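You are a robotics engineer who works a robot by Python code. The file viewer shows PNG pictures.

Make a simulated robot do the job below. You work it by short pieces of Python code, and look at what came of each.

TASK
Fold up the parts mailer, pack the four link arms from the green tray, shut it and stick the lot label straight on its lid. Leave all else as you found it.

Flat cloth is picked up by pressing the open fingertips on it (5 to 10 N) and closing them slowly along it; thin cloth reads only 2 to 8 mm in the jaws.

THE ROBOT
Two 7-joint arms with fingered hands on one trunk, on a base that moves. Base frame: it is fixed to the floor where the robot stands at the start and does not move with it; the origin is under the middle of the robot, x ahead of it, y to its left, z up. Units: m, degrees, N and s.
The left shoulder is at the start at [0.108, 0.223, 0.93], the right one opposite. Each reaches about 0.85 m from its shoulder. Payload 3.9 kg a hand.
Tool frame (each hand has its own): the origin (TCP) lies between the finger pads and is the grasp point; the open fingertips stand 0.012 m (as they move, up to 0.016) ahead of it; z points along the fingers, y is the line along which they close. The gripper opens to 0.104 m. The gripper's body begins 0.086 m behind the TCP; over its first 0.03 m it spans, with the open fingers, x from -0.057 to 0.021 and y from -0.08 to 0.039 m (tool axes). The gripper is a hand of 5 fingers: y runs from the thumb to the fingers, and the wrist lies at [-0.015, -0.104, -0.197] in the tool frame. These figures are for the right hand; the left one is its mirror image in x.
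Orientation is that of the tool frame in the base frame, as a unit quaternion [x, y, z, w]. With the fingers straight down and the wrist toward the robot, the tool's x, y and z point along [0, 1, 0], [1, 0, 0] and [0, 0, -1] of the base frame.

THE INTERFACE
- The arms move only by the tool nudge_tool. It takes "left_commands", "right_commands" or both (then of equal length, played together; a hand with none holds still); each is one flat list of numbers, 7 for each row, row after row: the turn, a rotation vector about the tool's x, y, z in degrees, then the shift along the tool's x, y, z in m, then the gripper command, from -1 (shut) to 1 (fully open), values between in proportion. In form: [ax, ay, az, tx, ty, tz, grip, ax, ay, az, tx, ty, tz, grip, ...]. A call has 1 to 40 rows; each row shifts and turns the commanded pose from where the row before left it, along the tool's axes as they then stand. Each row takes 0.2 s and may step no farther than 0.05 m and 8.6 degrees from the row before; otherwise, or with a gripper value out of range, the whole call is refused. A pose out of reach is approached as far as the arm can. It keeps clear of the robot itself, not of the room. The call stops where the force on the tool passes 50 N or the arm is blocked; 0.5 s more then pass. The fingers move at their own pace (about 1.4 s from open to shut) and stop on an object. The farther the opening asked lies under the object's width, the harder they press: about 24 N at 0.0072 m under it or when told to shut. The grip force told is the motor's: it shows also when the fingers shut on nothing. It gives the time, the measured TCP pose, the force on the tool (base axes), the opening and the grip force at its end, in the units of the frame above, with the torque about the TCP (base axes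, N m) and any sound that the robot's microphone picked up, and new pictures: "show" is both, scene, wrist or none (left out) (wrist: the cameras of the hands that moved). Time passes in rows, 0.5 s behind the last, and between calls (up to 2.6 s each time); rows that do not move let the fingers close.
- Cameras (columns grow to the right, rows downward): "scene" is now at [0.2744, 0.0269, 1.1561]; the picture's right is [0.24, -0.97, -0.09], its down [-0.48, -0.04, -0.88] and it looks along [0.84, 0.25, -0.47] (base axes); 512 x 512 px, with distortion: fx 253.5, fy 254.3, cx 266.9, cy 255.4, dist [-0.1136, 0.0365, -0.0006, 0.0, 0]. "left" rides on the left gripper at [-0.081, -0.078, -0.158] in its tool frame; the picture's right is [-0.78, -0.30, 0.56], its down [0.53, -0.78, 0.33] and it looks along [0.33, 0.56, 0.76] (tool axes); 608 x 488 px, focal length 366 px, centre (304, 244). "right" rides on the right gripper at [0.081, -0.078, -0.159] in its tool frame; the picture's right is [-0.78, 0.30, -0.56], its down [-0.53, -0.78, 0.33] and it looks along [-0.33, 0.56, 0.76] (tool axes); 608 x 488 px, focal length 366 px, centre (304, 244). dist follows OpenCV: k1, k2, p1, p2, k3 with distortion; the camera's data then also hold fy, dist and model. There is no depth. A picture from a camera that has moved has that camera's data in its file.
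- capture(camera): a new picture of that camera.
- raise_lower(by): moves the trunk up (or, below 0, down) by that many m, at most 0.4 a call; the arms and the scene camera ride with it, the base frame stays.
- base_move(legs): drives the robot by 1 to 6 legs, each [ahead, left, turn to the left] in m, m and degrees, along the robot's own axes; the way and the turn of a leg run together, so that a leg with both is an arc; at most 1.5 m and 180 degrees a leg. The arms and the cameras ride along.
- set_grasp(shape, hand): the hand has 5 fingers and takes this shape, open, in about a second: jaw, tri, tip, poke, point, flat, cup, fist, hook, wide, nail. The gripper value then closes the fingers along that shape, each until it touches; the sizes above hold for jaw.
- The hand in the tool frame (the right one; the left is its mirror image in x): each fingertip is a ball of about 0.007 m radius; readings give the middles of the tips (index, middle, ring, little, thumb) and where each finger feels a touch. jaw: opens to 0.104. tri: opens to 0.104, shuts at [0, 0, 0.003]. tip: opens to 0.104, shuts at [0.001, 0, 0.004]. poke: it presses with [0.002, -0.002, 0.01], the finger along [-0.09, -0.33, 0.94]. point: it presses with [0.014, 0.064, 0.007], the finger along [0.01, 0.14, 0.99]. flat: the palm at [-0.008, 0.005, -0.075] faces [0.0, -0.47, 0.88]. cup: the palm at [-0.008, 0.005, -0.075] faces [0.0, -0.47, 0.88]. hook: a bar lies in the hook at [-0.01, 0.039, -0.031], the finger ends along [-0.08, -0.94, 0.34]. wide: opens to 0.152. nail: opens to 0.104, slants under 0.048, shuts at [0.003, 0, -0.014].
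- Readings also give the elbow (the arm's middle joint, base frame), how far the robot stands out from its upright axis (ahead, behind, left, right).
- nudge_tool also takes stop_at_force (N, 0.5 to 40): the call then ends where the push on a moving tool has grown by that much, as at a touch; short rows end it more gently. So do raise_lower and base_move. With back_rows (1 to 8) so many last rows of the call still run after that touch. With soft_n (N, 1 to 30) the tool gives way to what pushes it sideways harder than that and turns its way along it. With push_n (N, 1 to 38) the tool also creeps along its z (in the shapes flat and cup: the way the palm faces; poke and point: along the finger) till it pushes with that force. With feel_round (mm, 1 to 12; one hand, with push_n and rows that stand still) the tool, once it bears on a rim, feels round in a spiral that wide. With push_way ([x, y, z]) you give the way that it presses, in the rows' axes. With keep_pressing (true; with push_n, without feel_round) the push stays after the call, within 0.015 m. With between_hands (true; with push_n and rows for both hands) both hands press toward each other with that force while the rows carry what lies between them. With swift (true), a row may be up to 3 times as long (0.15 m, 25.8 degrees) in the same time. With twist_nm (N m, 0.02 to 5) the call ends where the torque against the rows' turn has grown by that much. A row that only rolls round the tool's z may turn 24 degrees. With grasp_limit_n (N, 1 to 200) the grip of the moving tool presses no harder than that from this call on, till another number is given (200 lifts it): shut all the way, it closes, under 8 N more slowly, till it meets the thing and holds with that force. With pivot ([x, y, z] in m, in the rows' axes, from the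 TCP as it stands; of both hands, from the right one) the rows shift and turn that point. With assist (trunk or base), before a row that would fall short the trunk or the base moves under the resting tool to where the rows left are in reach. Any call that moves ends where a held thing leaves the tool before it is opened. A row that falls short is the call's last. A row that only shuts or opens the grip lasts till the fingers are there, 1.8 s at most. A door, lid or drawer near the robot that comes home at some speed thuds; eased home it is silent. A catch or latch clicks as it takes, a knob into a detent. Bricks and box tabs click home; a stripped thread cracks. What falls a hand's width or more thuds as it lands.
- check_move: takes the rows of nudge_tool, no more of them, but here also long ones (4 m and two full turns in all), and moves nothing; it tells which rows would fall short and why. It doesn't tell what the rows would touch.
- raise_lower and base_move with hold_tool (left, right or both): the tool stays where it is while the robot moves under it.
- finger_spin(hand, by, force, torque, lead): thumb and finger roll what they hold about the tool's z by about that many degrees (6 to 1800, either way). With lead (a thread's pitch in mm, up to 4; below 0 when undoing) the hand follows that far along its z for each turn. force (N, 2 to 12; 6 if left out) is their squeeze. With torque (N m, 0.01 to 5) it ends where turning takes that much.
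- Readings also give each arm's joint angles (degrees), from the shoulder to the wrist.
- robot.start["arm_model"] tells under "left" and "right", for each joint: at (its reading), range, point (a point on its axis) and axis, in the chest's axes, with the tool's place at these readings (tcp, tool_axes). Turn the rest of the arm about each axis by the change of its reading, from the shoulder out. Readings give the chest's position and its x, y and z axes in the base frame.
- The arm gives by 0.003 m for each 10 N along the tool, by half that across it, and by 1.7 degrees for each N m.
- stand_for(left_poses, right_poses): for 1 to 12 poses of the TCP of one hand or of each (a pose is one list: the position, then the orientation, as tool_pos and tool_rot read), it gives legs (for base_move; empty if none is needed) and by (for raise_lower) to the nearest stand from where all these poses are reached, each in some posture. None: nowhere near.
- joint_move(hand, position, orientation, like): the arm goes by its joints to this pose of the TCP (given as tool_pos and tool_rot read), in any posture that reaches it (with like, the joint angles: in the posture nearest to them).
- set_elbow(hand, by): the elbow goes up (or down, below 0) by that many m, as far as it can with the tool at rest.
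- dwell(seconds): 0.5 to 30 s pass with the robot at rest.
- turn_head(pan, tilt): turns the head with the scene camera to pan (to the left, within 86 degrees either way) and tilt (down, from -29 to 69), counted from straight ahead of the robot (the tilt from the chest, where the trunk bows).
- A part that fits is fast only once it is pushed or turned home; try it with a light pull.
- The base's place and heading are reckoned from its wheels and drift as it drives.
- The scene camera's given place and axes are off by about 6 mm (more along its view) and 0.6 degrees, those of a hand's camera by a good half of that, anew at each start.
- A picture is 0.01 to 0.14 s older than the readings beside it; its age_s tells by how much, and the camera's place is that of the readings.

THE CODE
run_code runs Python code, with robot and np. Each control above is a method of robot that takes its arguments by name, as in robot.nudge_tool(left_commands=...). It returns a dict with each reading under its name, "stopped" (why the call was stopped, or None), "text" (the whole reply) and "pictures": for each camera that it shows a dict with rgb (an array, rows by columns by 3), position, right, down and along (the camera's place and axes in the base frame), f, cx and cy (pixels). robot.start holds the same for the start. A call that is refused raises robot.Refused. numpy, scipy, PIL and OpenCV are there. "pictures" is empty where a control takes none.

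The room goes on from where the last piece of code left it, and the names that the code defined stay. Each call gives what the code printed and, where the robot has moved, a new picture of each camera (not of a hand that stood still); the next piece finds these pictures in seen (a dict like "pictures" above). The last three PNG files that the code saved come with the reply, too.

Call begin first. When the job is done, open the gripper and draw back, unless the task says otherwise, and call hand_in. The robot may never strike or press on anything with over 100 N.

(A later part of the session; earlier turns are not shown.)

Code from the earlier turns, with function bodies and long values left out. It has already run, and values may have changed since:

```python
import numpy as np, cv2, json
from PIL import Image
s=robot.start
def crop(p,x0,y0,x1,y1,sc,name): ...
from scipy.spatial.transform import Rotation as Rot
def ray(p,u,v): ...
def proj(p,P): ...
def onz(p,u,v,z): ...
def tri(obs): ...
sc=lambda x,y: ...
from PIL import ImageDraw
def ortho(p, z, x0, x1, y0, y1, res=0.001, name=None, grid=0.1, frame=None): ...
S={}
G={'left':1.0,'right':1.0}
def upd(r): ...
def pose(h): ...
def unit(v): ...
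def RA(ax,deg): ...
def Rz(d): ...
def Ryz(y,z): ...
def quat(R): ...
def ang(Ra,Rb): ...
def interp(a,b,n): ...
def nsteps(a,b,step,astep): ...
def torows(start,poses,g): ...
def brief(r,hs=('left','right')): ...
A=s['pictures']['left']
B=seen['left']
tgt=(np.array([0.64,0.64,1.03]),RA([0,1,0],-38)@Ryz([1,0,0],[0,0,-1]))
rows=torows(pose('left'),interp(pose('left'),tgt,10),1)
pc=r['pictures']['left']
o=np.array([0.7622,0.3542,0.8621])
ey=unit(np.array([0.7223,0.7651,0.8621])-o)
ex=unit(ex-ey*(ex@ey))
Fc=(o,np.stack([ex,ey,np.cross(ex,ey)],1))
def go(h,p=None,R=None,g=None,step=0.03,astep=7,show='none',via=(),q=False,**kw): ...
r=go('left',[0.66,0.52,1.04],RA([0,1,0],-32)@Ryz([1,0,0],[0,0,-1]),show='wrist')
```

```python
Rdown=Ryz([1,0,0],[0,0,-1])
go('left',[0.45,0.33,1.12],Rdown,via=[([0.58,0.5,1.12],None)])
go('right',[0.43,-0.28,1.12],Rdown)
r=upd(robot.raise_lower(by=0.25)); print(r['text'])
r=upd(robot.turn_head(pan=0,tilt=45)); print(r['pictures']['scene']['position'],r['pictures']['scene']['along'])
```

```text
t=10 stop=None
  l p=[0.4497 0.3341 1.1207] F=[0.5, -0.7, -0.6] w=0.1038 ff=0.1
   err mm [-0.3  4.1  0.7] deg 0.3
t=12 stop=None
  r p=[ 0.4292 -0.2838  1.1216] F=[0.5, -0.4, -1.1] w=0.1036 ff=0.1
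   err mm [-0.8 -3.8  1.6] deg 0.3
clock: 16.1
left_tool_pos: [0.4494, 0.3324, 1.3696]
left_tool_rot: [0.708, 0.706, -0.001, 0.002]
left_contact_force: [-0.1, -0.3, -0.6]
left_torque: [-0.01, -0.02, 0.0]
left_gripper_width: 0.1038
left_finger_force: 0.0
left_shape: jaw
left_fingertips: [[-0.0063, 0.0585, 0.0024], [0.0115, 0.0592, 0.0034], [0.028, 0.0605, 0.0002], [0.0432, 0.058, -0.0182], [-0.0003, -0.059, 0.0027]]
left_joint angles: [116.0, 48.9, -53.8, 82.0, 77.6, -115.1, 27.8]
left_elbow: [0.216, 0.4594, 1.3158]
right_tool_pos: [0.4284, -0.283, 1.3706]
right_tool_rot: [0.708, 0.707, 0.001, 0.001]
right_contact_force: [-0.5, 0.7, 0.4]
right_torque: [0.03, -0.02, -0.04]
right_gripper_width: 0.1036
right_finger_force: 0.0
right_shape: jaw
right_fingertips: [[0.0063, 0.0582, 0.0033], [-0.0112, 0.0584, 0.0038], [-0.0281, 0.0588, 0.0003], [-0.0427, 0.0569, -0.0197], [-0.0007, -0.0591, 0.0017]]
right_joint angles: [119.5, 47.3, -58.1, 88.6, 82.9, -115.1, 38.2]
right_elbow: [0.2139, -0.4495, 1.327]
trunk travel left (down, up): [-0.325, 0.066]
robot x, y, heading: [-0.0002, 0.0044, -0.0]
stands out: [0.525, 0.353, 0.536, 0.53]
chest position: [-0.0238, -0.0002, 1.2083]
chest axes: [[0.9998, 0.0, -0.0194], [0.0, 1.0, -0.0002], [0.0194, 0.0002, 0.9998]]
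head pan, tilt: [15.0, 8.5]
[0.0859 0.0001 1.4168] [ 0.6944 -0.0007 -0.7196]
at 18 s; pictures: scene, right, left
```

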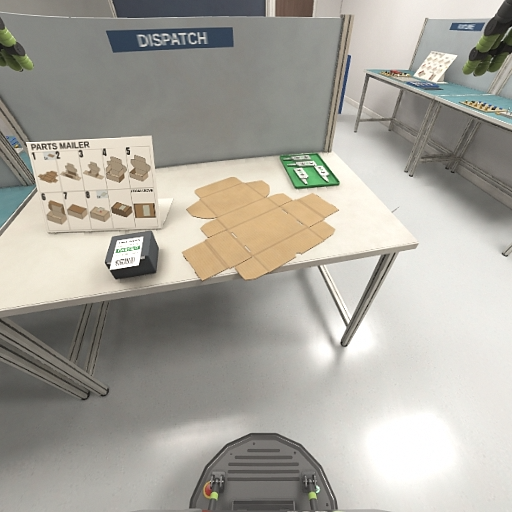

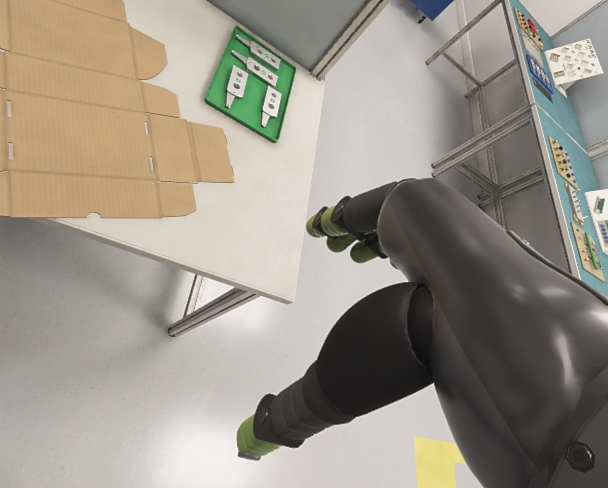

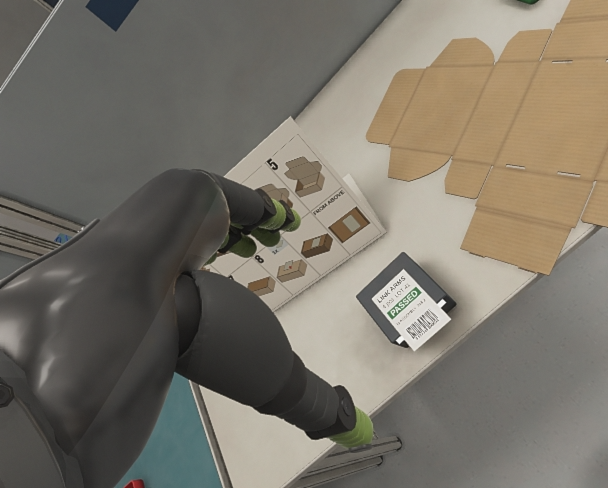

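```python
r=upd(robot.base_move(legs=[[0,-0.16,0],[0,0,12.4],[0.26,0,0]])); print(r['text'])
r=upd(robot.turn_head(pan=0,tilt=52))
```

```text
clock: 21.9
left_tool_pos: [0.6175, 0.3176, 1.3699]
left_tool_rot: [0.625, 0.78, -0.002, 0.002]
left_contact_force: [0.4, 0.5, 0.1]
left_torque: [0.0, 0.03, -0.01]
left_gripper_width: 0.1038
left_finger_force: 0.1
left_shape: jaw
left_fingertips: [[-0.0063, 0.0585, 0.0024], [0.0115, 0.0592, 0.0034], [0.028, 0.0605, 0.0002], [0.0432, 0.058, -0.0182], [-0.0003, -0.059, 0.0027]]
left_joint angles: [116.1, 48.8, -53.8, 81.9, 77.5, -115.1, 27.8]
left_elbow: [0.36, 0.3901, 1.3145]
right_tool_pos: [0.7343, -0.2868, 1.3695]
right_tool_rot: [0.624, 0.781, 0.002, -0.001]
right_contact_force: [0.9, 0.0, 0.2]
right_torque: [-0.04, 0.0, -0.02]
right_gripper_width: 0.104
right_finger_force: 0.2
right_shape: jaw
right_fingertips: [[0.0063, 0.0582, 0.0033], [-0.0112, 0.0584, 0.0038], [-0.0281, 0.0588, 0.0003], [-0.0427, 0.0569, -0.0197], [-0.0007, -0.0591, 0.0017]]
right_joint angles: [119.6, 47.3, -58.1, 88.5, 82.8, -115.1, 38.1]
right_elbow: [0.5632, -0.4992, 1.3264]
trunk travel left (down, up): [-0.323, 0.068]
robot x, y, heading: [0.2537, -0.1057, 12.8]
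stands out: [0.527, 0.352, 0.536, 0.53]
chest position: [0.2302, -0.1107, 1.2089]
chest axes: [[0.9749, 0.2218, -0.0203], [-0.2219, 0.9751, -0.0002], [0.0198, 0.0046, 0.9998]]
head pan, tilt: [0.0, 44.9]
at 23 s; pictures: scene, right, left
```

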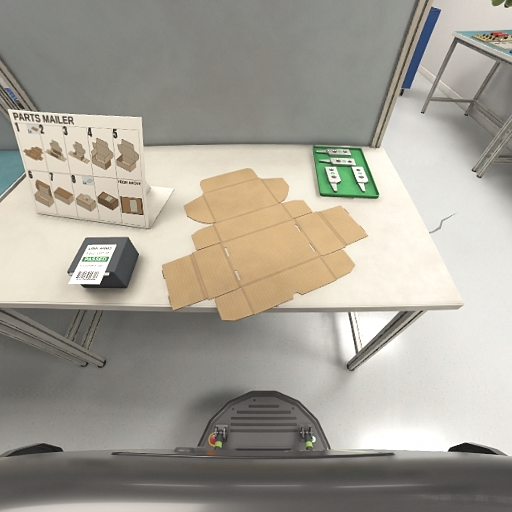

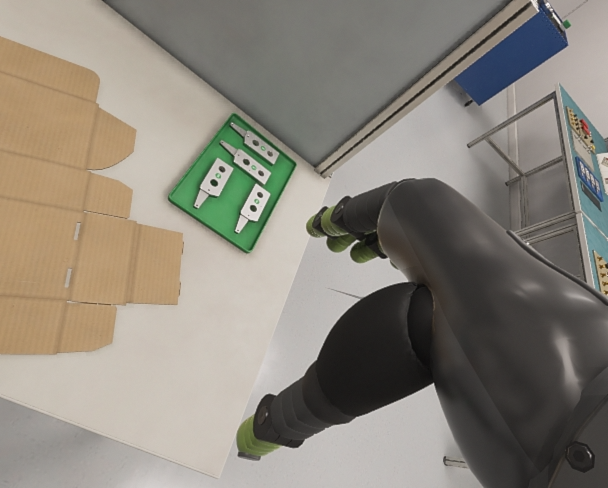

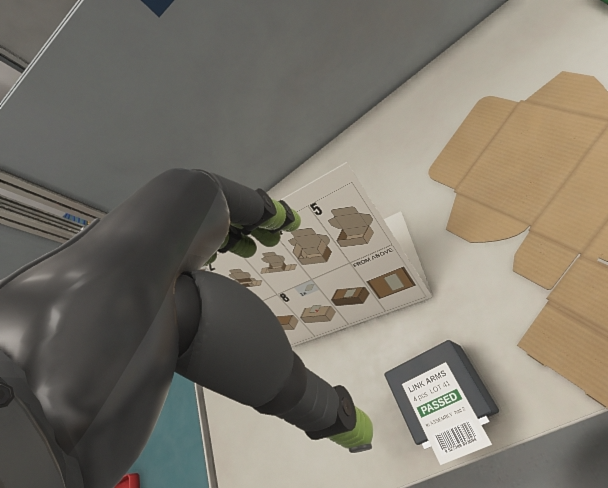

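```python
To=np.array([0.5816,0.0,0.85]); TR=Rz(12.4)
def toT(p): return TR.T@(np.array(p,float)-To)
def toW(p): return TR@np.array(p,float)+To
def pose(h):
    return toT(S[h+'_tool_pos']),TR.T@Rot.from_quat(S[h+'_tool_rot']).as_matrix()
def force(h): return TR.T@np.array(S[h+'_contact_force'])
def cam(p):
    q=dict(p); q['position']=toT(p['position'])
    for k in('right','down','along'): q[k]=TR.T@np.array(p[k])
    return q
def cap(c):
    r=robot.capture(camera=c); return cam(r['pictures'][c])
def tips(h):
    p,R=pose(h); return p+np.array(S[h+'_fingertips'])@R.T
def brief(r,hs=('left','right')):
    o='t=%.0f stop=%s'%(r['clock'],r['stopped'])
    for h in hs:
        o+='\n  %s p=%s F=%s w=%.4f ff=%.1f q=%s'%(h[0],pose(h)[0],force(h).round(1),r[h+'_gripper_width'],r[h+'_finger_force'],[int(round(x)) for x in r[h+'_joint angles']])
    known=('clock','left_tool','right_tool','left_contact_force','right_contact_force','left_torque','right_torque','left_gripper','right_gripper','left_finger_force','right_finger_force','left_shape','right_shape','left_fingertips','right_fingertips','left_joint','right_joint','left_elbow','right_elbow','trunk travel','robot x','stands out','chest','head pan','left joints allow','right joints allow')
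    for l in r['text'].split('\n'):
        if not l.startswith(known): o+='\n  | '+l
    print(o)
C1={k:cam(v) for k,v in seen.items()}
ortho(C1['scene'],0,-0.1,0.8,-0.6,0.6,0.001,'a.png')
ortho(C1['right'],0,-0.1,0.8,-0.6,0.6,0.001,'b.png')
ortho(C1['left'],0,-0.1,0.8,-0.6,0.6,0.001,'c.png')
print(pose('left'),pose('right'),toT(S['chest position']))
```

```text
(array([0.1021, 0.3028, 0.5198]), array([[-0.0033,  1.    ,  0.001 ],
       [ 1.    ,  0.0033, -0.0044],
       [-0.0044,  0.0009, -1.    ]])) (array([ 0.0872, -0.3133,  0.5216]), array([[-0.0061,  1.    ,  0.0056],
       [ 1.    ,  0.0061, -0.0006],
       [-0.0006,  0.0056, -1.    ]])) [-0.3681 -0.0322  0.3589]
at 23 s; pictures: a.png, b.png, c.png
```

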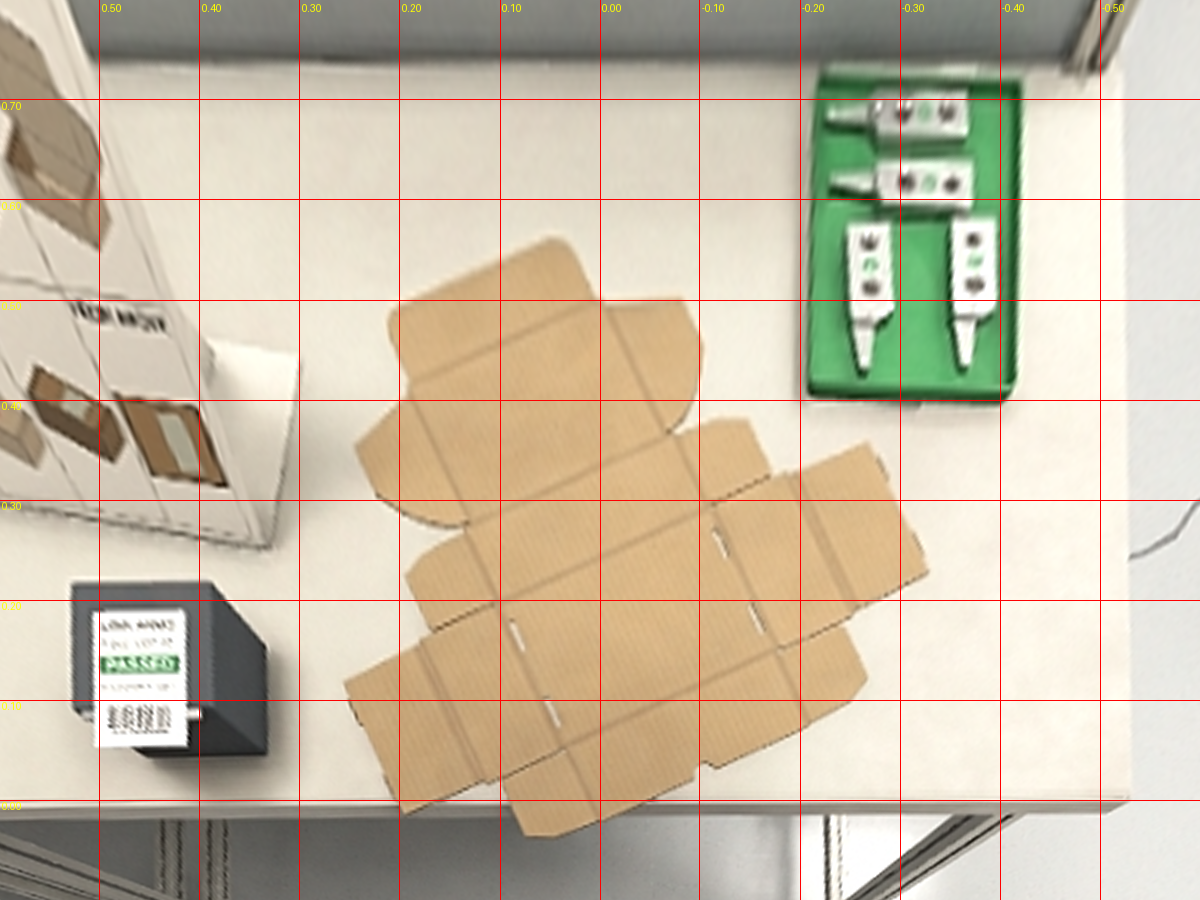

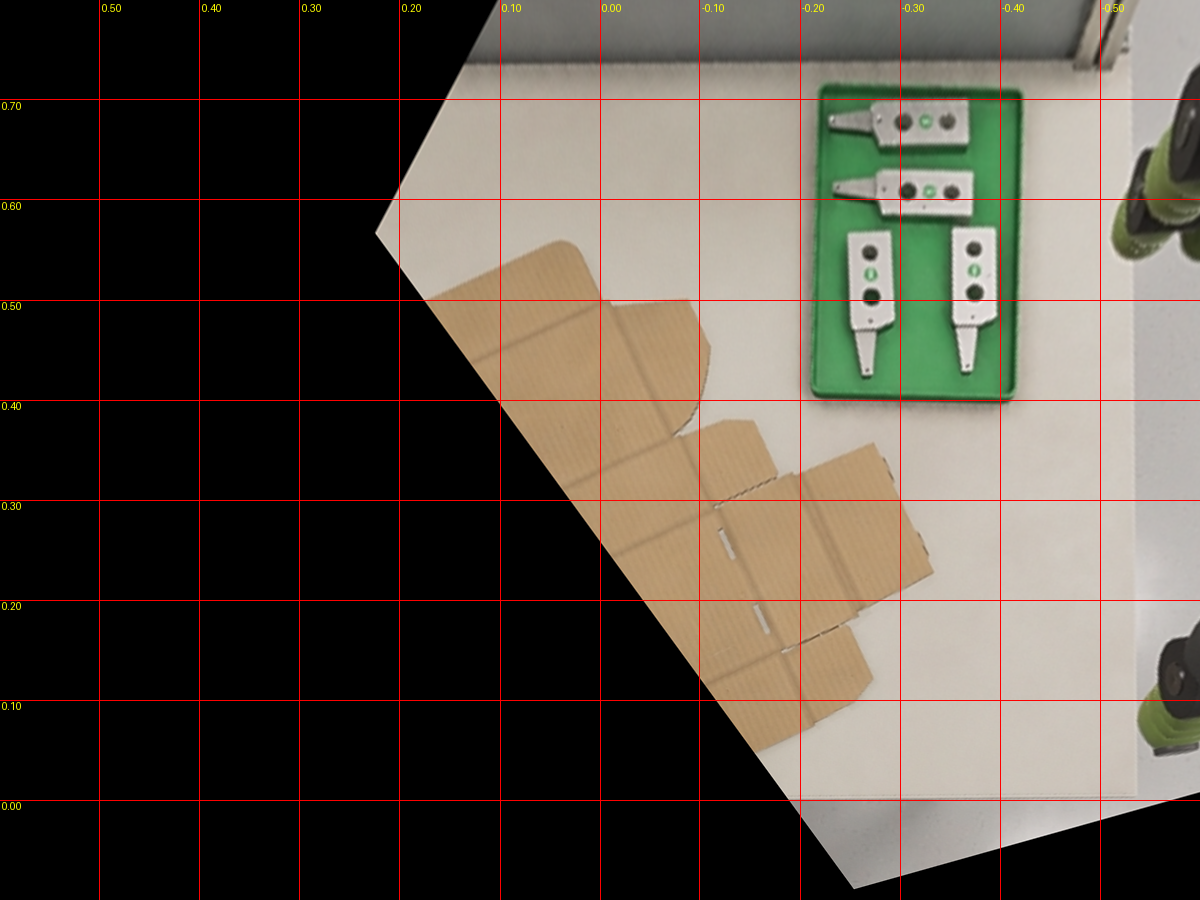

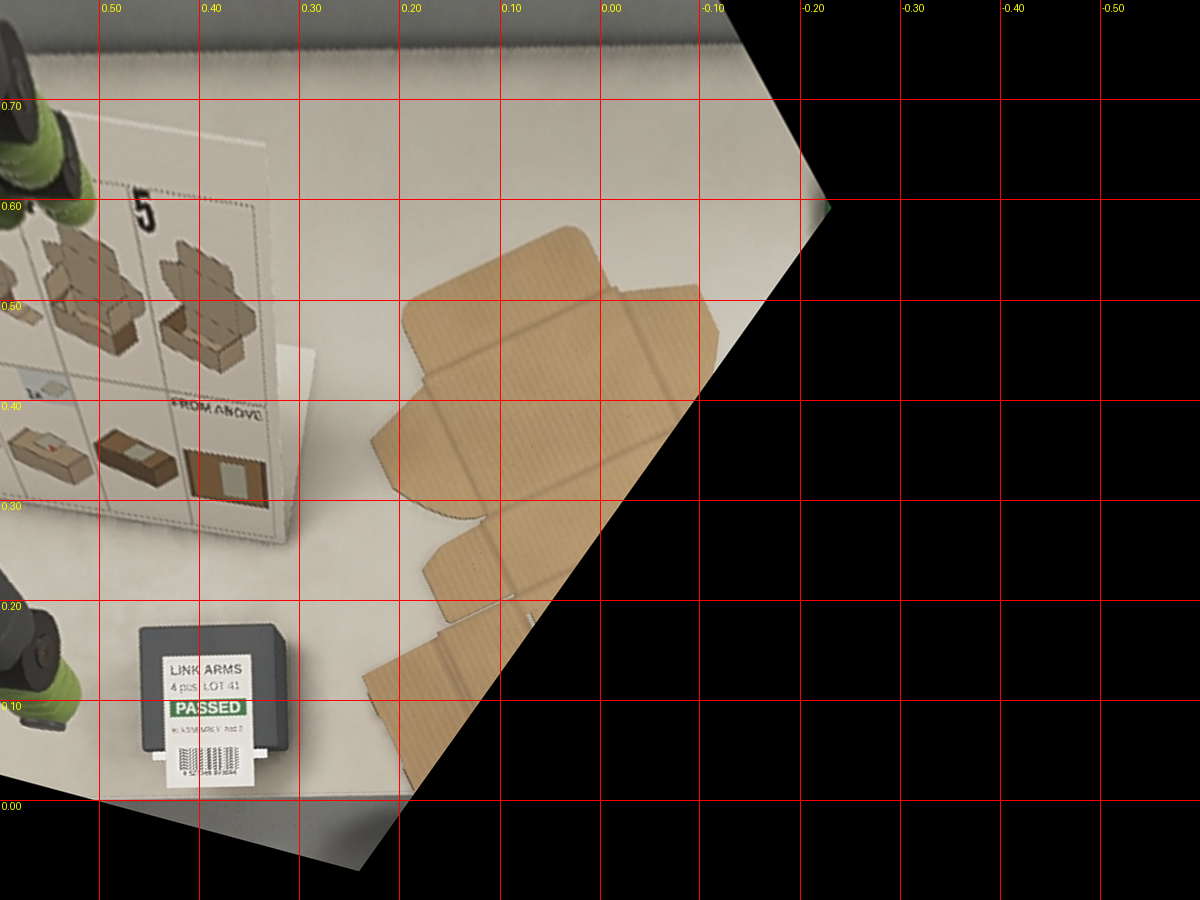

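```python
def RY(d): return RA([0,1,0],d)
def RX(d): return RA([1,0,0],d)
CAL=[]
def snap(c):
    p=cap(c); p['cam']=c
    if c!='scene': p['tool']=pose(c)
    return p
CAL.append(snap('scene'))
go('right',[0.08,-0.12,0.2],Rz(10)@RY(15)@Rdown)
go('left',[0.02,0.15,0.2],Rz(-10)@RY(15)@Rdown)
for c in('right','left'): CAL.append(snap(c))
r=upd(robot.nudge_tool(left_commands=[0,0,0,0,0,0,1]*3,right_commands=[0,0,0,0,0,0,1]*3,show='none'));brief(r)
```

```text
t=26 stop=None
  r p=[ 0.0791 -0.1173  0.2005] F=[-2.  -0.1  0.2] w=0.1040 ff=0.1 q=[95, 36, -84, 113, 76, -88, 67]
   err mm [-0.9469  2.6879  0.5   ] deg 0.2
t=30 stop=None
  l p=[0.0219 0.1491 0.1991] F=[-0.1  0.6  0.8] w=0.1038 ff=0.0 q=[94, 56, -78, 128, 81, -90, 62]
   err mm [ 1.922 -0.93  -0.9  ] deg 0.2
t=30 stop=None
  l p=[0.0219 0.1491 0.199 ] F=[0. 0. 0.] w=0.1038 ff=0.0 q=[94, 56, -78, 128, 81, -90, 62]
  r p=[ 0.0784 -0.1178  0.1996] F=[-0.8 -0.5 -0.3] w=0.1040 ff=0.1 q=[99, 36, -85, 113, 79, -88, 67]
  | left_mean force: [0.13, -0.24, -0.14]
  | right_mean force: [-0.18, 0.1, -0.02]
at 31 s; pictures: scene, right, left
```

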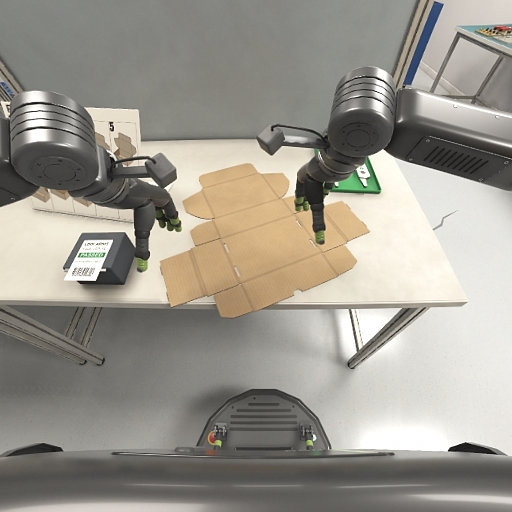

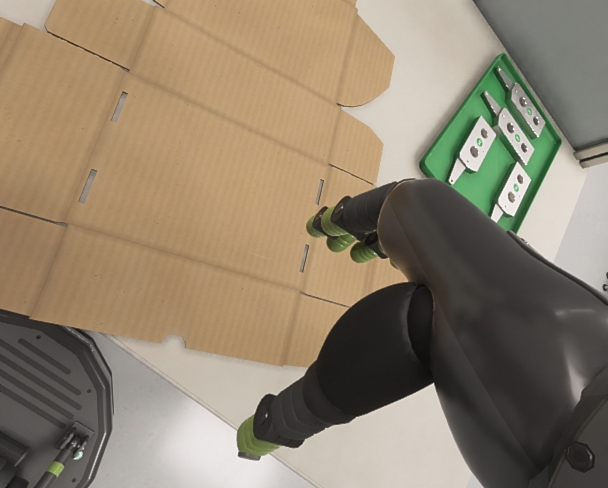

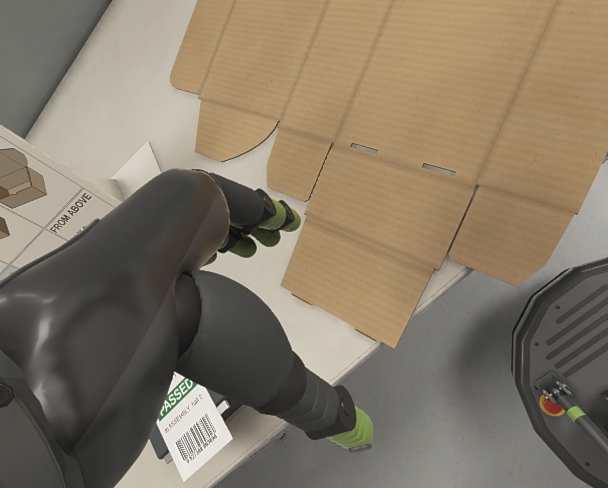

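```python
CAL.append(snap('right'))
go('left',[0.0,0.25,0.3],Rz(-10)@RY(5)@Rdown,q=True);CAL.append(snap('left'))
for p,R in [([0.16,-0.14,0.12],Rz(35)@RY(20)@Rdown),([0.2,-0.05,0.15],Rz(65)@RY(10)@Rdown),([0.1,-0.28,0.12],Rz(20)@RY(0)@Rdown),([0.3,-0.15,0.12],Rz(30)@RY(20)@Rdown)]:
    go('right',p,R);CAL.append(snap('right'))
go('right',[0.05,-0.35,0.3],Rz(10)@RY(5)@Rdown,q=True);CAL.append(snap('right'))
for p,R in [([0.12,0.08,0.12],Rz(-35)@RY(20)@Rdown),([0.2,0.0,0.15],Rz(-65)@RY(10)@Rdown),([0.08,-0.05,0.12],Rz(-20)@RY(0)@Rdown),([0.3,0.08,0.14],Rz(-30)@RY(20)@Rdown)]:
    go('left',p,R);CAL.append(snap('left'))
go('left',[0.0,0.25,0.3],Rz(-10)@RY(5)@Rdown,q=True)
CAL.append(snap('scene'))
def sheet(ims,name,cols=3,sc=1):
    ims=[Image.fromarray(i['rgb']) if isinstance(i,dict) else i for i in ims]
    w=max(i.width for i in ims);h=max(i.height for i in ims)
    I=Image.new('RGB',(w*cols,h*int(np.ceil(len(ims)/cols))))
    for k,i in enumerate(ims): I.paste(i,((k%cols)*w,(k//cols)*h))
    if sc!=1: I=I.resize((int(I.width*sc),int(I.height*sc)),Image.LANCZOS)
    I.save(name)
sheet(CAL[4:],'a.png',4,0.7)
```

```text
t=33 stop=None
  r p=[ 0.1602 -0.1405  0.119 ] F=[-0.5 -0.1  0.3] w=0.1040 ff=0.0 q=[88, 32, -88, 89, 81, -75, 23]
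   err mm [ 0.1723 -0.4715 -1.    ] deg 0.4
t=36 stop=None
  r p=[ 0.1996 -0.0513  0.1515] F=[ 0.7  0.5 -0.3] w=0.1040 ff=0.1 q=[88, 21, -82, 74, 91, -69, -12]
   err mm [-0.3516 -1.2675  1.5   ] deg 0.2
t=38 stop=None
  r p=[ 0.1017 -0.282   0.1183] F=[0.6 0.1 0.5] w=0.1040 ff=0.0 q=[77, 70, -82, 121, 61, -57, 38]
   err mm [ 1.713  -2.0203 -1.7   ] deg 0.2
t=41 stop=None
  r p=[ 0.2996 -0.1473  0.1209] F=[-0.7  0.4 -0.4] w=0.1040 ff=0.0 q=[87, 9, -83, 34, 84, -74, -5]
   err mm [-0.4343  2.7374  0.9   ] deg 0.5
t=47 stop=None
  l p=[0.1227 0.0788 0.1214] F=[ 0.1  0.1 -0.5] w=0.1038 ff=0.1 q=[85, 36, -85, 98, 77, -77, 28]
   err mm [ 2.6817 -1.206   1.4   ] deg 0.4
t=49 stop=None
  l p=[0.1977 0.0017 0.1476] F=[ 0.7  0.2 -0.3] w=0.1038 ff=0.2 q=[84, 21, -78, 74, 88, -71, -14]
   err mm [-2.3254  1.6917 -2.4   ] deg 0.5
t=50 stop=None
  l p=[ 0.0813 -0.0487  0.1199] F=[0.2 0.3 0.1] w=0.1038 ff=0.0 q=[81, 24, -88, 116, 45, -81, 73]
   err mm [ 1.3393  1.2975 -0.1   ] deg 0.7
t=53 stop=None
  l p=[0.3019 0.081  0.1369] F=[-0.1  0.   0.1] w=0.1038 ff=0.0 q=[88, 6, -79, 30, 82, -77, -8]
   err mm [ 1.927   0.9541 -3.1   ] deg 0.7
at 57 s; pictures: scene, right, left, a.png
```

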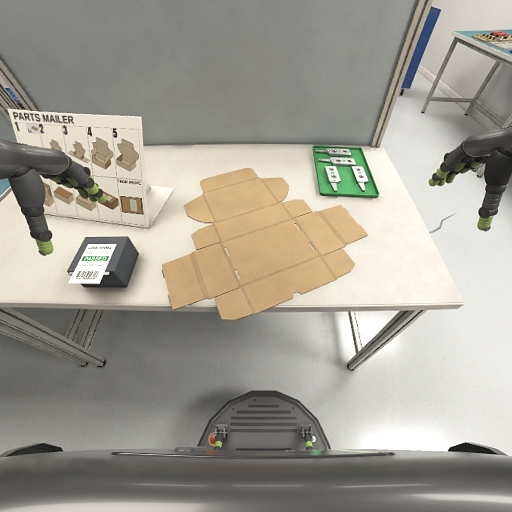

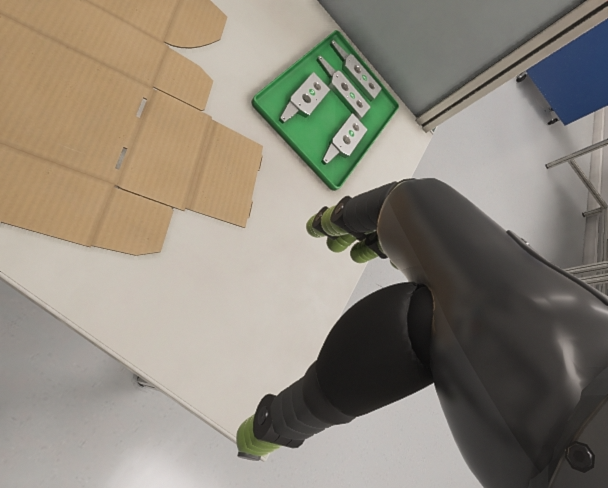

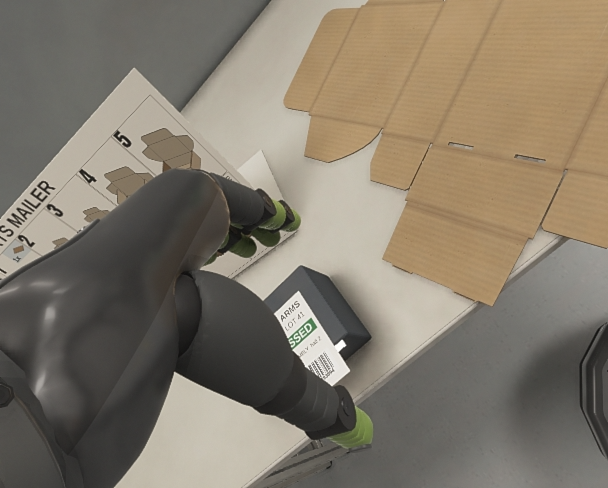

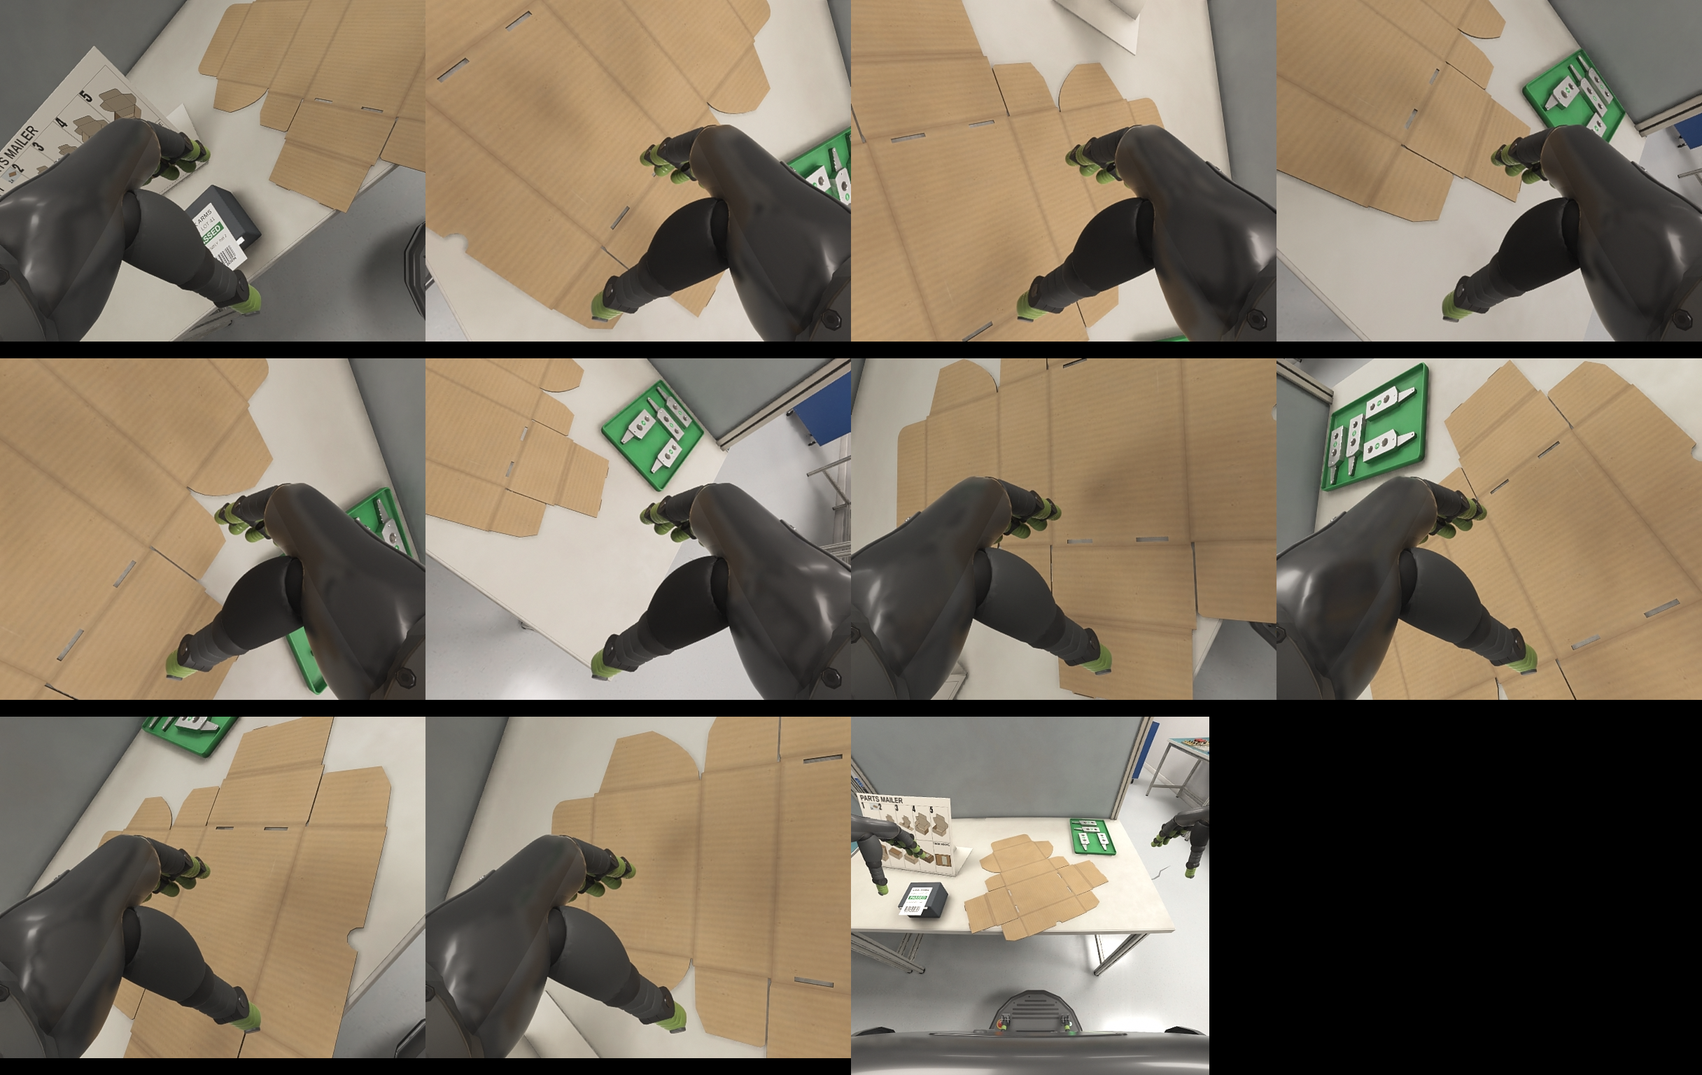

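```python
import pickle
pickle.dump(CAL,open('cal.pk','wb'))
FB=(np.array([0.175,-0.04,0.0]),Rz(24.3))
ortho(CAL[1],0.002,-0.17,0.39,-0.30,0.30,0.0005,'a.png',grid=0.05,frame=FB)
ortho(CAL[2],0.002,-0.17,0.39,-0.30,0.30,0.0005,'b.png',grid=0.05,frame=FB)
```

```text
at 57 s; pictures: a.png, b.png
```

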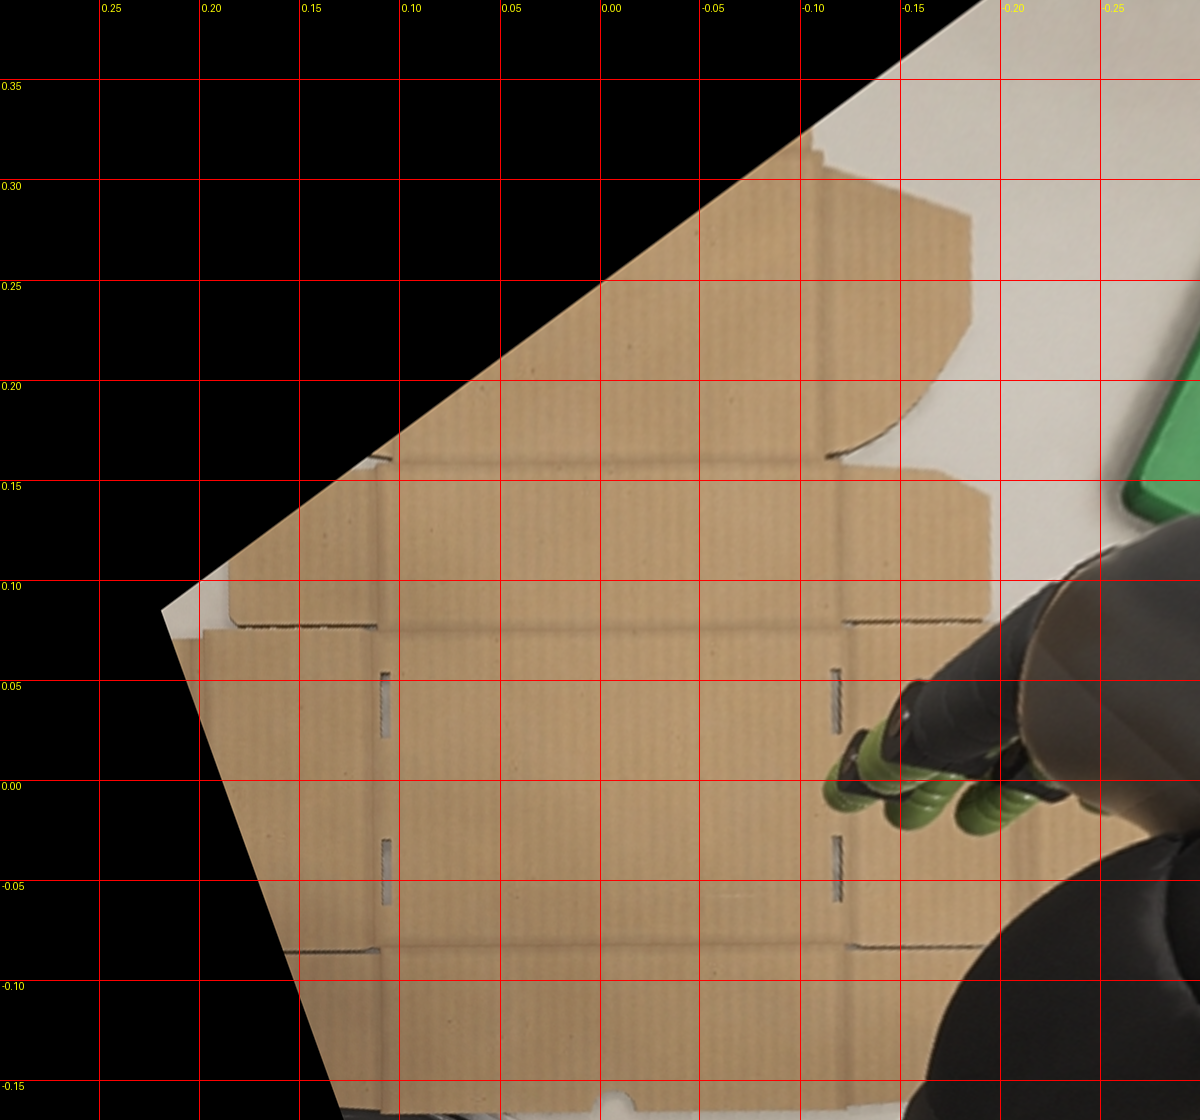

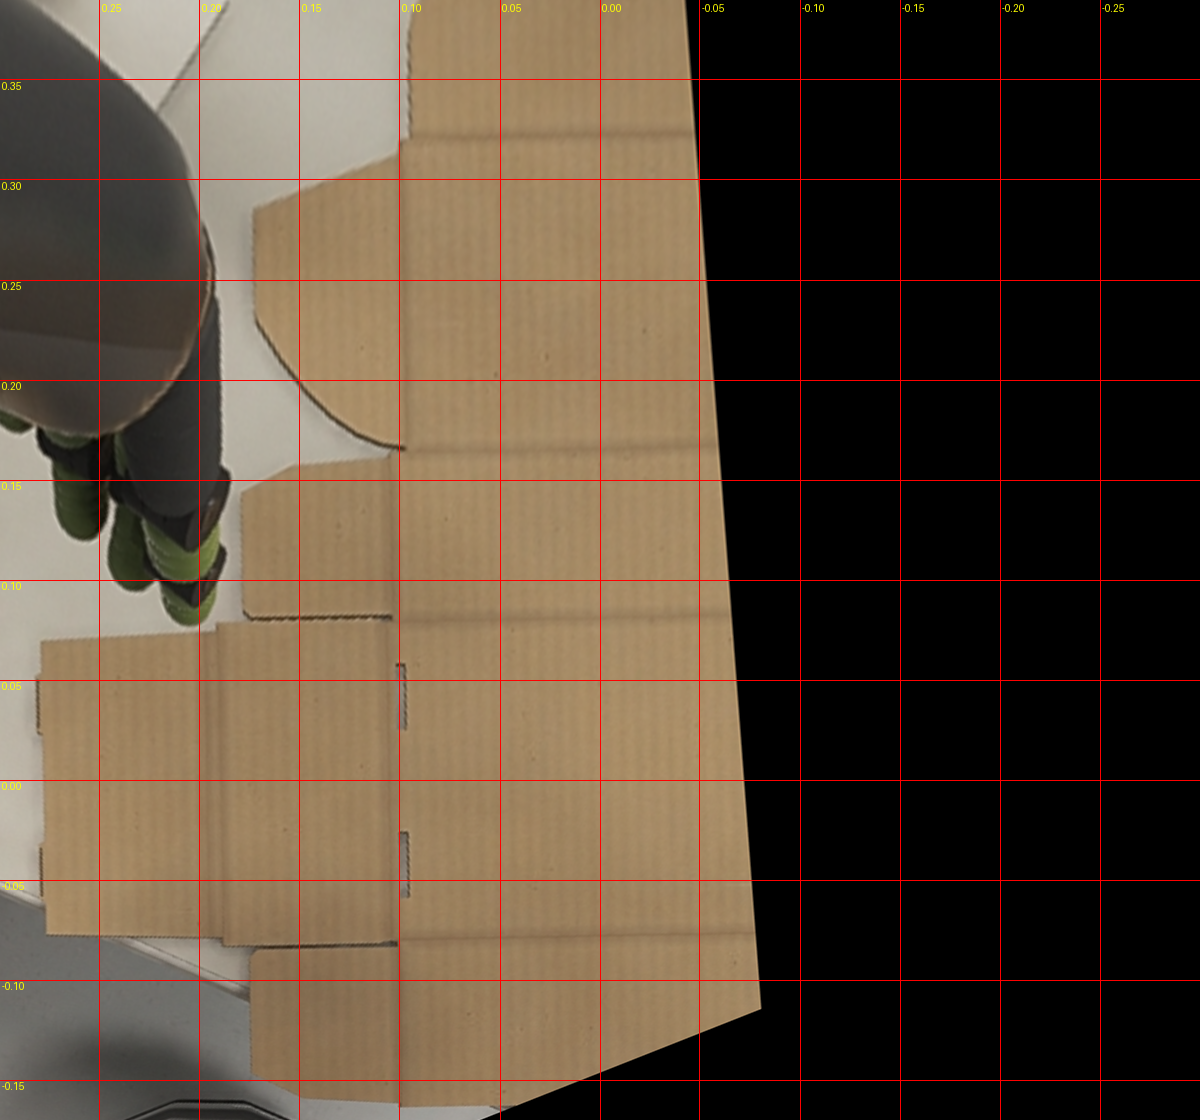

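```python
from scipy.optimize import least_squares
feat=[]
for sy in(1,-1):
    for x,y in[(0.042,0.1125),(-0.042,0.1125),(0.074,0.285),(-0.074,0.285),(0.08,0.195),(-0.08,0.195),(0.08,0.115),(-0.08,0.115),(0.163,0.112),(0.148,0.185),(-0.148,0.185),(0.285,0.18),(0.315,0.107),(0.385,0.095),(-0.163,0.115)]:
        feat.append((x-0.001,sy*y-0.008))
feat.append((-0.16,-0.006))
res=0.0005
def patch(p,f,hw):
    I=np.array(ortho(p,0.002,f[0]-hw,f[0]+hw,f[1]-hw,f[1]+hw,res,grid=0,frame=FB)).astype('f4'); return I
def chan(I): return cv2.GaussianBlur((I[...,2]+5)/(I[...,0]+5)*2+I.mean(2)/I.mean(),(0,0),1.5)
def okp(I):
    g=I.mean(2); gr=(I[...,1]>I[...,0]+5)
    return (g<60).mean()<0.04 and gr.mean()<0.005 and (g==0).sum()==0
obs=[]
for fi,f in enumerate(feat):
    Pw=FB[1]@np.array([f[0],f[1],0.002])+FB[0]
    c=[(np.linalg.norm(p['position']-Pw)**2/(p['position'][2])/p['f'],i) for i,p in enumerate(CAL) if okp(patch(p,f,0.022))]
    if len(c)<2: continue
    c.sort(); ref=c[0][1]; T=chan(patch(CAL[ref],f,0.022))
    for _,i in c:
        big=chan(patch(CAL[i],f,0.04)); m=cv2.matchTemplate(big,T,cv2.TM_CCOEFF_NORMED)
        _,mx,_,(u,v)=cv2.minMaxLoc(m)
        if mx<0.75 or min(u,v)<1 or max(u,v)>=m.shape[0]-1: continue
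        dx=-(v*res-0.018);dy=-(u*res-0.018)
        uv=proj(CAL[i],FB[1]@np.array([f[0]+dx,f[1]+dy,0.002])+FB[0])[0]
        obs.append((fi,i,uv))
print(len(obs),np.bincount([o[1] for o in obs]))
CN=['scene','left','right']
def corr(p,d):
    q=dict(p); A=np.stack([p['right'],p['down'],p['along']],1)
    A2=A@Rot.from_rotvec(d[3:6]).as_matrix()
    q['position']=p['position']+A@d[:3]; q['right'],q['down'],q['along']=A2.T
    return q
nf=len(feat)
def resid(x):
    cs=[corr(p,x[6*CN.index(p['cam']):][:6]) for p in CAL]
    F=x[19:].reshape(-1,2); out=[]
    for fi,i,uv in obs: out+=list(proj(cs[i],[F[fi,0],F[fi,1],x[18]])[0]-uv)
    for k in range(3): out+=list(x[6*k:6*k+3]/(0.004 if k else 0.007))+list(x[6*k+3:6*k+6]/np.radians(0.4 if k else 0.6))
    out+=list((x[19:]-x0[19:])/0.05)
    return np.array(out)
x0=np.concatenate([np.zeros(18),[0.002],np.array([(FB[1]@np.array([f[0],f[1],0])+FB[0])[:2] for f in feat]).ravel()])
sol=least_squares(resid,x0,loss='soft_l1',x_scale=0.001)
e=resid(sol.x)[:2*len(obs)].reshape(-1,2)
print(np.median(np.linalg.norm(e,axis=1)),np.linalg.norm(e,axis=1).max())
for k in range(3): print(CN[k],sol.x[6*k:6*k+3]*1000,np.degrees(sol.x[6*k+3:6*k+6]))
print('z',sol.x[18])
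for i in range(len(CAL)): print(i,CAL[i]['cam'],e[[o[1]==i for o in obs]].mean(0))
```

```text
153 [24  8  8  7 10  6  8  9  7 12  7  6  8  9 24]
0.4831675316452822 12.76593199424696
scene [ 5.6466 -2.6109  8.4947] [ 0.0837  0.3594 -0.1962]
left [0.7936 1.1956 6.2139] [-0.1889  0.3053  0.7559]
right [ 1.1663 -4.688   3.1391] [-0.5175 -0.0967 -0.3312]
z 0.0065811243653505925
0 scene [-0.0095 -0.0446]
1 right [0.8421 0.1076]
2 left [-0.3505  0.2774]
3 right [1.1495 0.2239]
4 left [-0.1088 -0.0859]
5 right [-0.1941 -0.4451]
6 right [-0.1818  1.0802]
7 right [ 0.3736 -1.2774]
8 right [ 0.0645 -0.1962]
9 right [0.4663 0.2433]
10 left [ 0.1708 -0.0609]
11 left [-0.0678 -0.3182]
12 left [0.1123 0.3776]
13 left [ 0.2191 -0.5129]
14 scene [0.019  0.0398]
at 57 s; pictures: none, as the robot has not moved
```

```python
COR={c:sol.x[6*k:6*k+6].copy() for k,c in enumerate(CN)}
def cap(c):
    r=robot.capture(camera=c); p=corr(cam(r['pictures'][c]),COR[c]); p['cam']=c; return p
def last(c):
    p=corr(cam(seen[c]),COR[c]); p['cam']=c; return p
def grip(h,g,n=1,q=True,**kw):
    G[h]=g
    r=upd(robot.nudge_tool(**{h+'_commands':[0,0,0,0,0,0,g]*n},show='none',**kw))
    if not q: brief(r,(h,))
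    return r
def shape(h,sh):
    r=upd(robot.set_grasp(shape=sh,hand=h)); G[h]=1.0; return r
go('right',[0.12,-0.1,0.2],Rdown)
go('left',[0.10,0.12,0.2],RX(-50)@Rz(-25)@Rdown)
print(proj(cap('left'),pose('right')[0]))
```

```text
t=60 stop=None
  r p=[ 0.1229 -0.0979  0.1991] F=[-0.  -0.6  0.3] w=0.1040 ff=0.0 q=[93, 32, -86, 115, 57, -90, 82]
   err mm [ 2.8511  2.1366 -0.9   ] deg 0.4
t=62 stop=None
  l p=[0.0992 0.1193 0.2015] F=[-0.5  0.4 -0.7] w=0.1038 ff=0.1 q=[65, 72, -74, 116, 118, -18, 6]
   err mm [-0.7727 -0.7252  1.5   ] deg 0.1
[[482.0494 201.4365]]
at 62 s; pictures: scene, right, left
```

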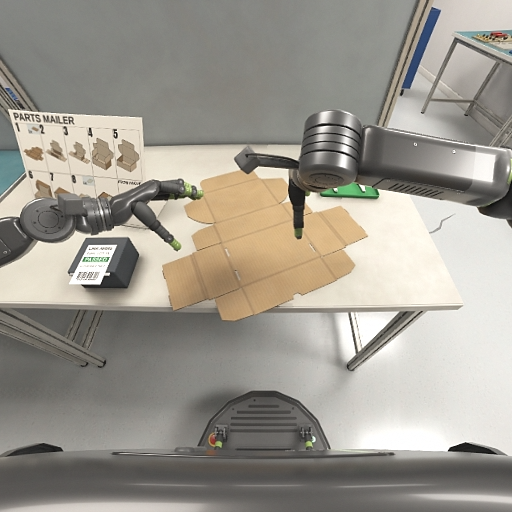

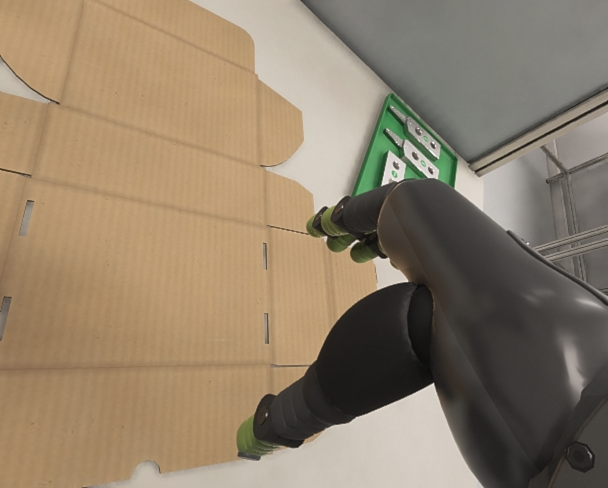

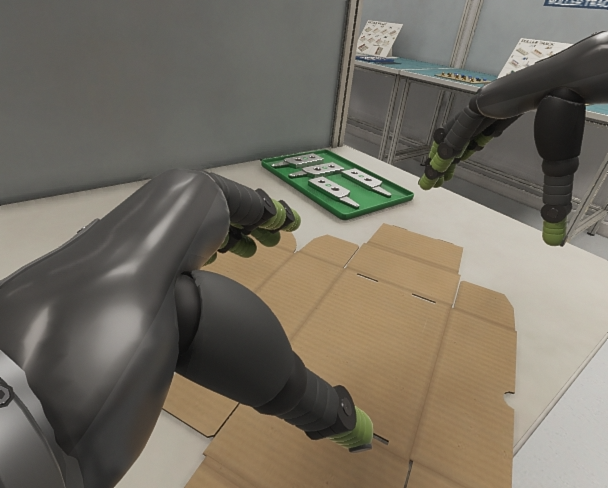

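```python
go('left',[0.10,0.08,0.22],RX(-62)@Rz(-40)@Rdown,q=True)
SH={};ims=[]
def handview(label):
    p=cap('left'); tp,R=pose('right')
    Fh=(tp,np.stack([-R[:,2],R[:,1],np.cross(-R[:,2],R[:,1])],1))
    I=ortho(p,0,-0.03,0.2,-0.13,0.13,0.0006,grid=0.05,frame=Fh); ImageDraw.Draw(I).text((20,20),label,fill=(0,255,255)); return I
for sh,gs in[('jaw',[1,0,-1]),('nail',[1,0,-0.5,-1]),('poke',[1]),('point',[1]),('flat',[1]),('tip',[1,-1]),('wide',[1]),('hook',[1]),('tri',[-1]),('cup',[1])]:
    shape('right',sh)
    for g in gs:
        if g!=1: grip('right',g)
        SH[sh,g]=np.array(S['right_fingertips']); print(sh,g,S['right_gripper_width'],(SH[sh,g]*1000).round().astype(int).tolist())
        ims.append(handview('%s %s'%(sh,g)))
shape('right','jaw')
sheet(ims,'a.png',4)
```

```text
jaw 1 0.104 [[6, 58, 3], [-11, 58, 4], [-28, 59, 0], [-43, 57, -20], [-1, -59, 2]]
jaw 0 0.0521 [[5, 33, 4], [-11, 33, 4], [-26, 35, 0], [-43, 36, -12], [0, -34, 3]]
jaw -1 0.0 [[6, 4, 6], [-11, 3, 4], [-27, 3, 0], [-43, 6, -12], [-2, -6, 3]]
nail 1 0.0961 [[1, 49, 4], [-9, -6, -44], [-24, -8, -53], [-36, -9, -59], [-1, -54, 2]]
nail 0 0.0574 [[1, 34, -6], [-9, -4, -47], [-25, -8, -55], [-35, -8, -62], [1, -34, -8]]
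nail -0.5 0.0261 [[3, 19, -14], [-9, -4, -47], [-25, -7, -55], [-35, -8, -62], [2, -20, -15]]
nail -1 0.0003 [[3, 5, -13], [-9, -4, -47], [-25, -7, -55], [-37, -8, -62], [4, -8, -14]]
poke 1 0.0003 [[2, 7, 5], [-9, -3, -42], [-25, -8, -49], [-38, -8, -55], [12, 1, -39]]
point 1 0.0003 [[13, 66, -2], [-9, -8, -52], [-25, -10, -57], [-37, -10, -61], [19, 33, -27]]
flat 1 0.0003 [[12, 96, -24], [-11, 102, -16], [-32, 89, -16], [-56, 65, -26], [41, 56, -46]]
tip 1 0.0931 [[1, 62, 1], [-9, -3, -43], [-25, -8, -49], [-38, -8, -56], [10, -52, 4]]
tip -1 0.0 [[2, 3, 4], [-9, -5, -48], [-25, -7, -56], [-37, -8, -63], [0, -7, 3]]
wide 1 0.1449 [[4, 78, -12], [-11, 74, -10], [-29, 74, -12], [-46, 66, -28], [-2, -79, -10]]
hook 1 0.0401 [[8, 36, -15], [-9, 42, -8], [-28, 36, -13], [-48, 25, -26], [49, 49, -42]]
tri -1 0.0213 [[9, 56, 5], [-9, 4, 4], [-26, -7, -54], [-36, -8, -61], [0, -8, 3]]
cup 1 0.0507 [[18, 96, -25], [-9, 107, -20], [-37, 95, -21], [-63, 67, -31], [56, 38, -33]]
at 96 s; pictures: scene, right, left, a.png
```

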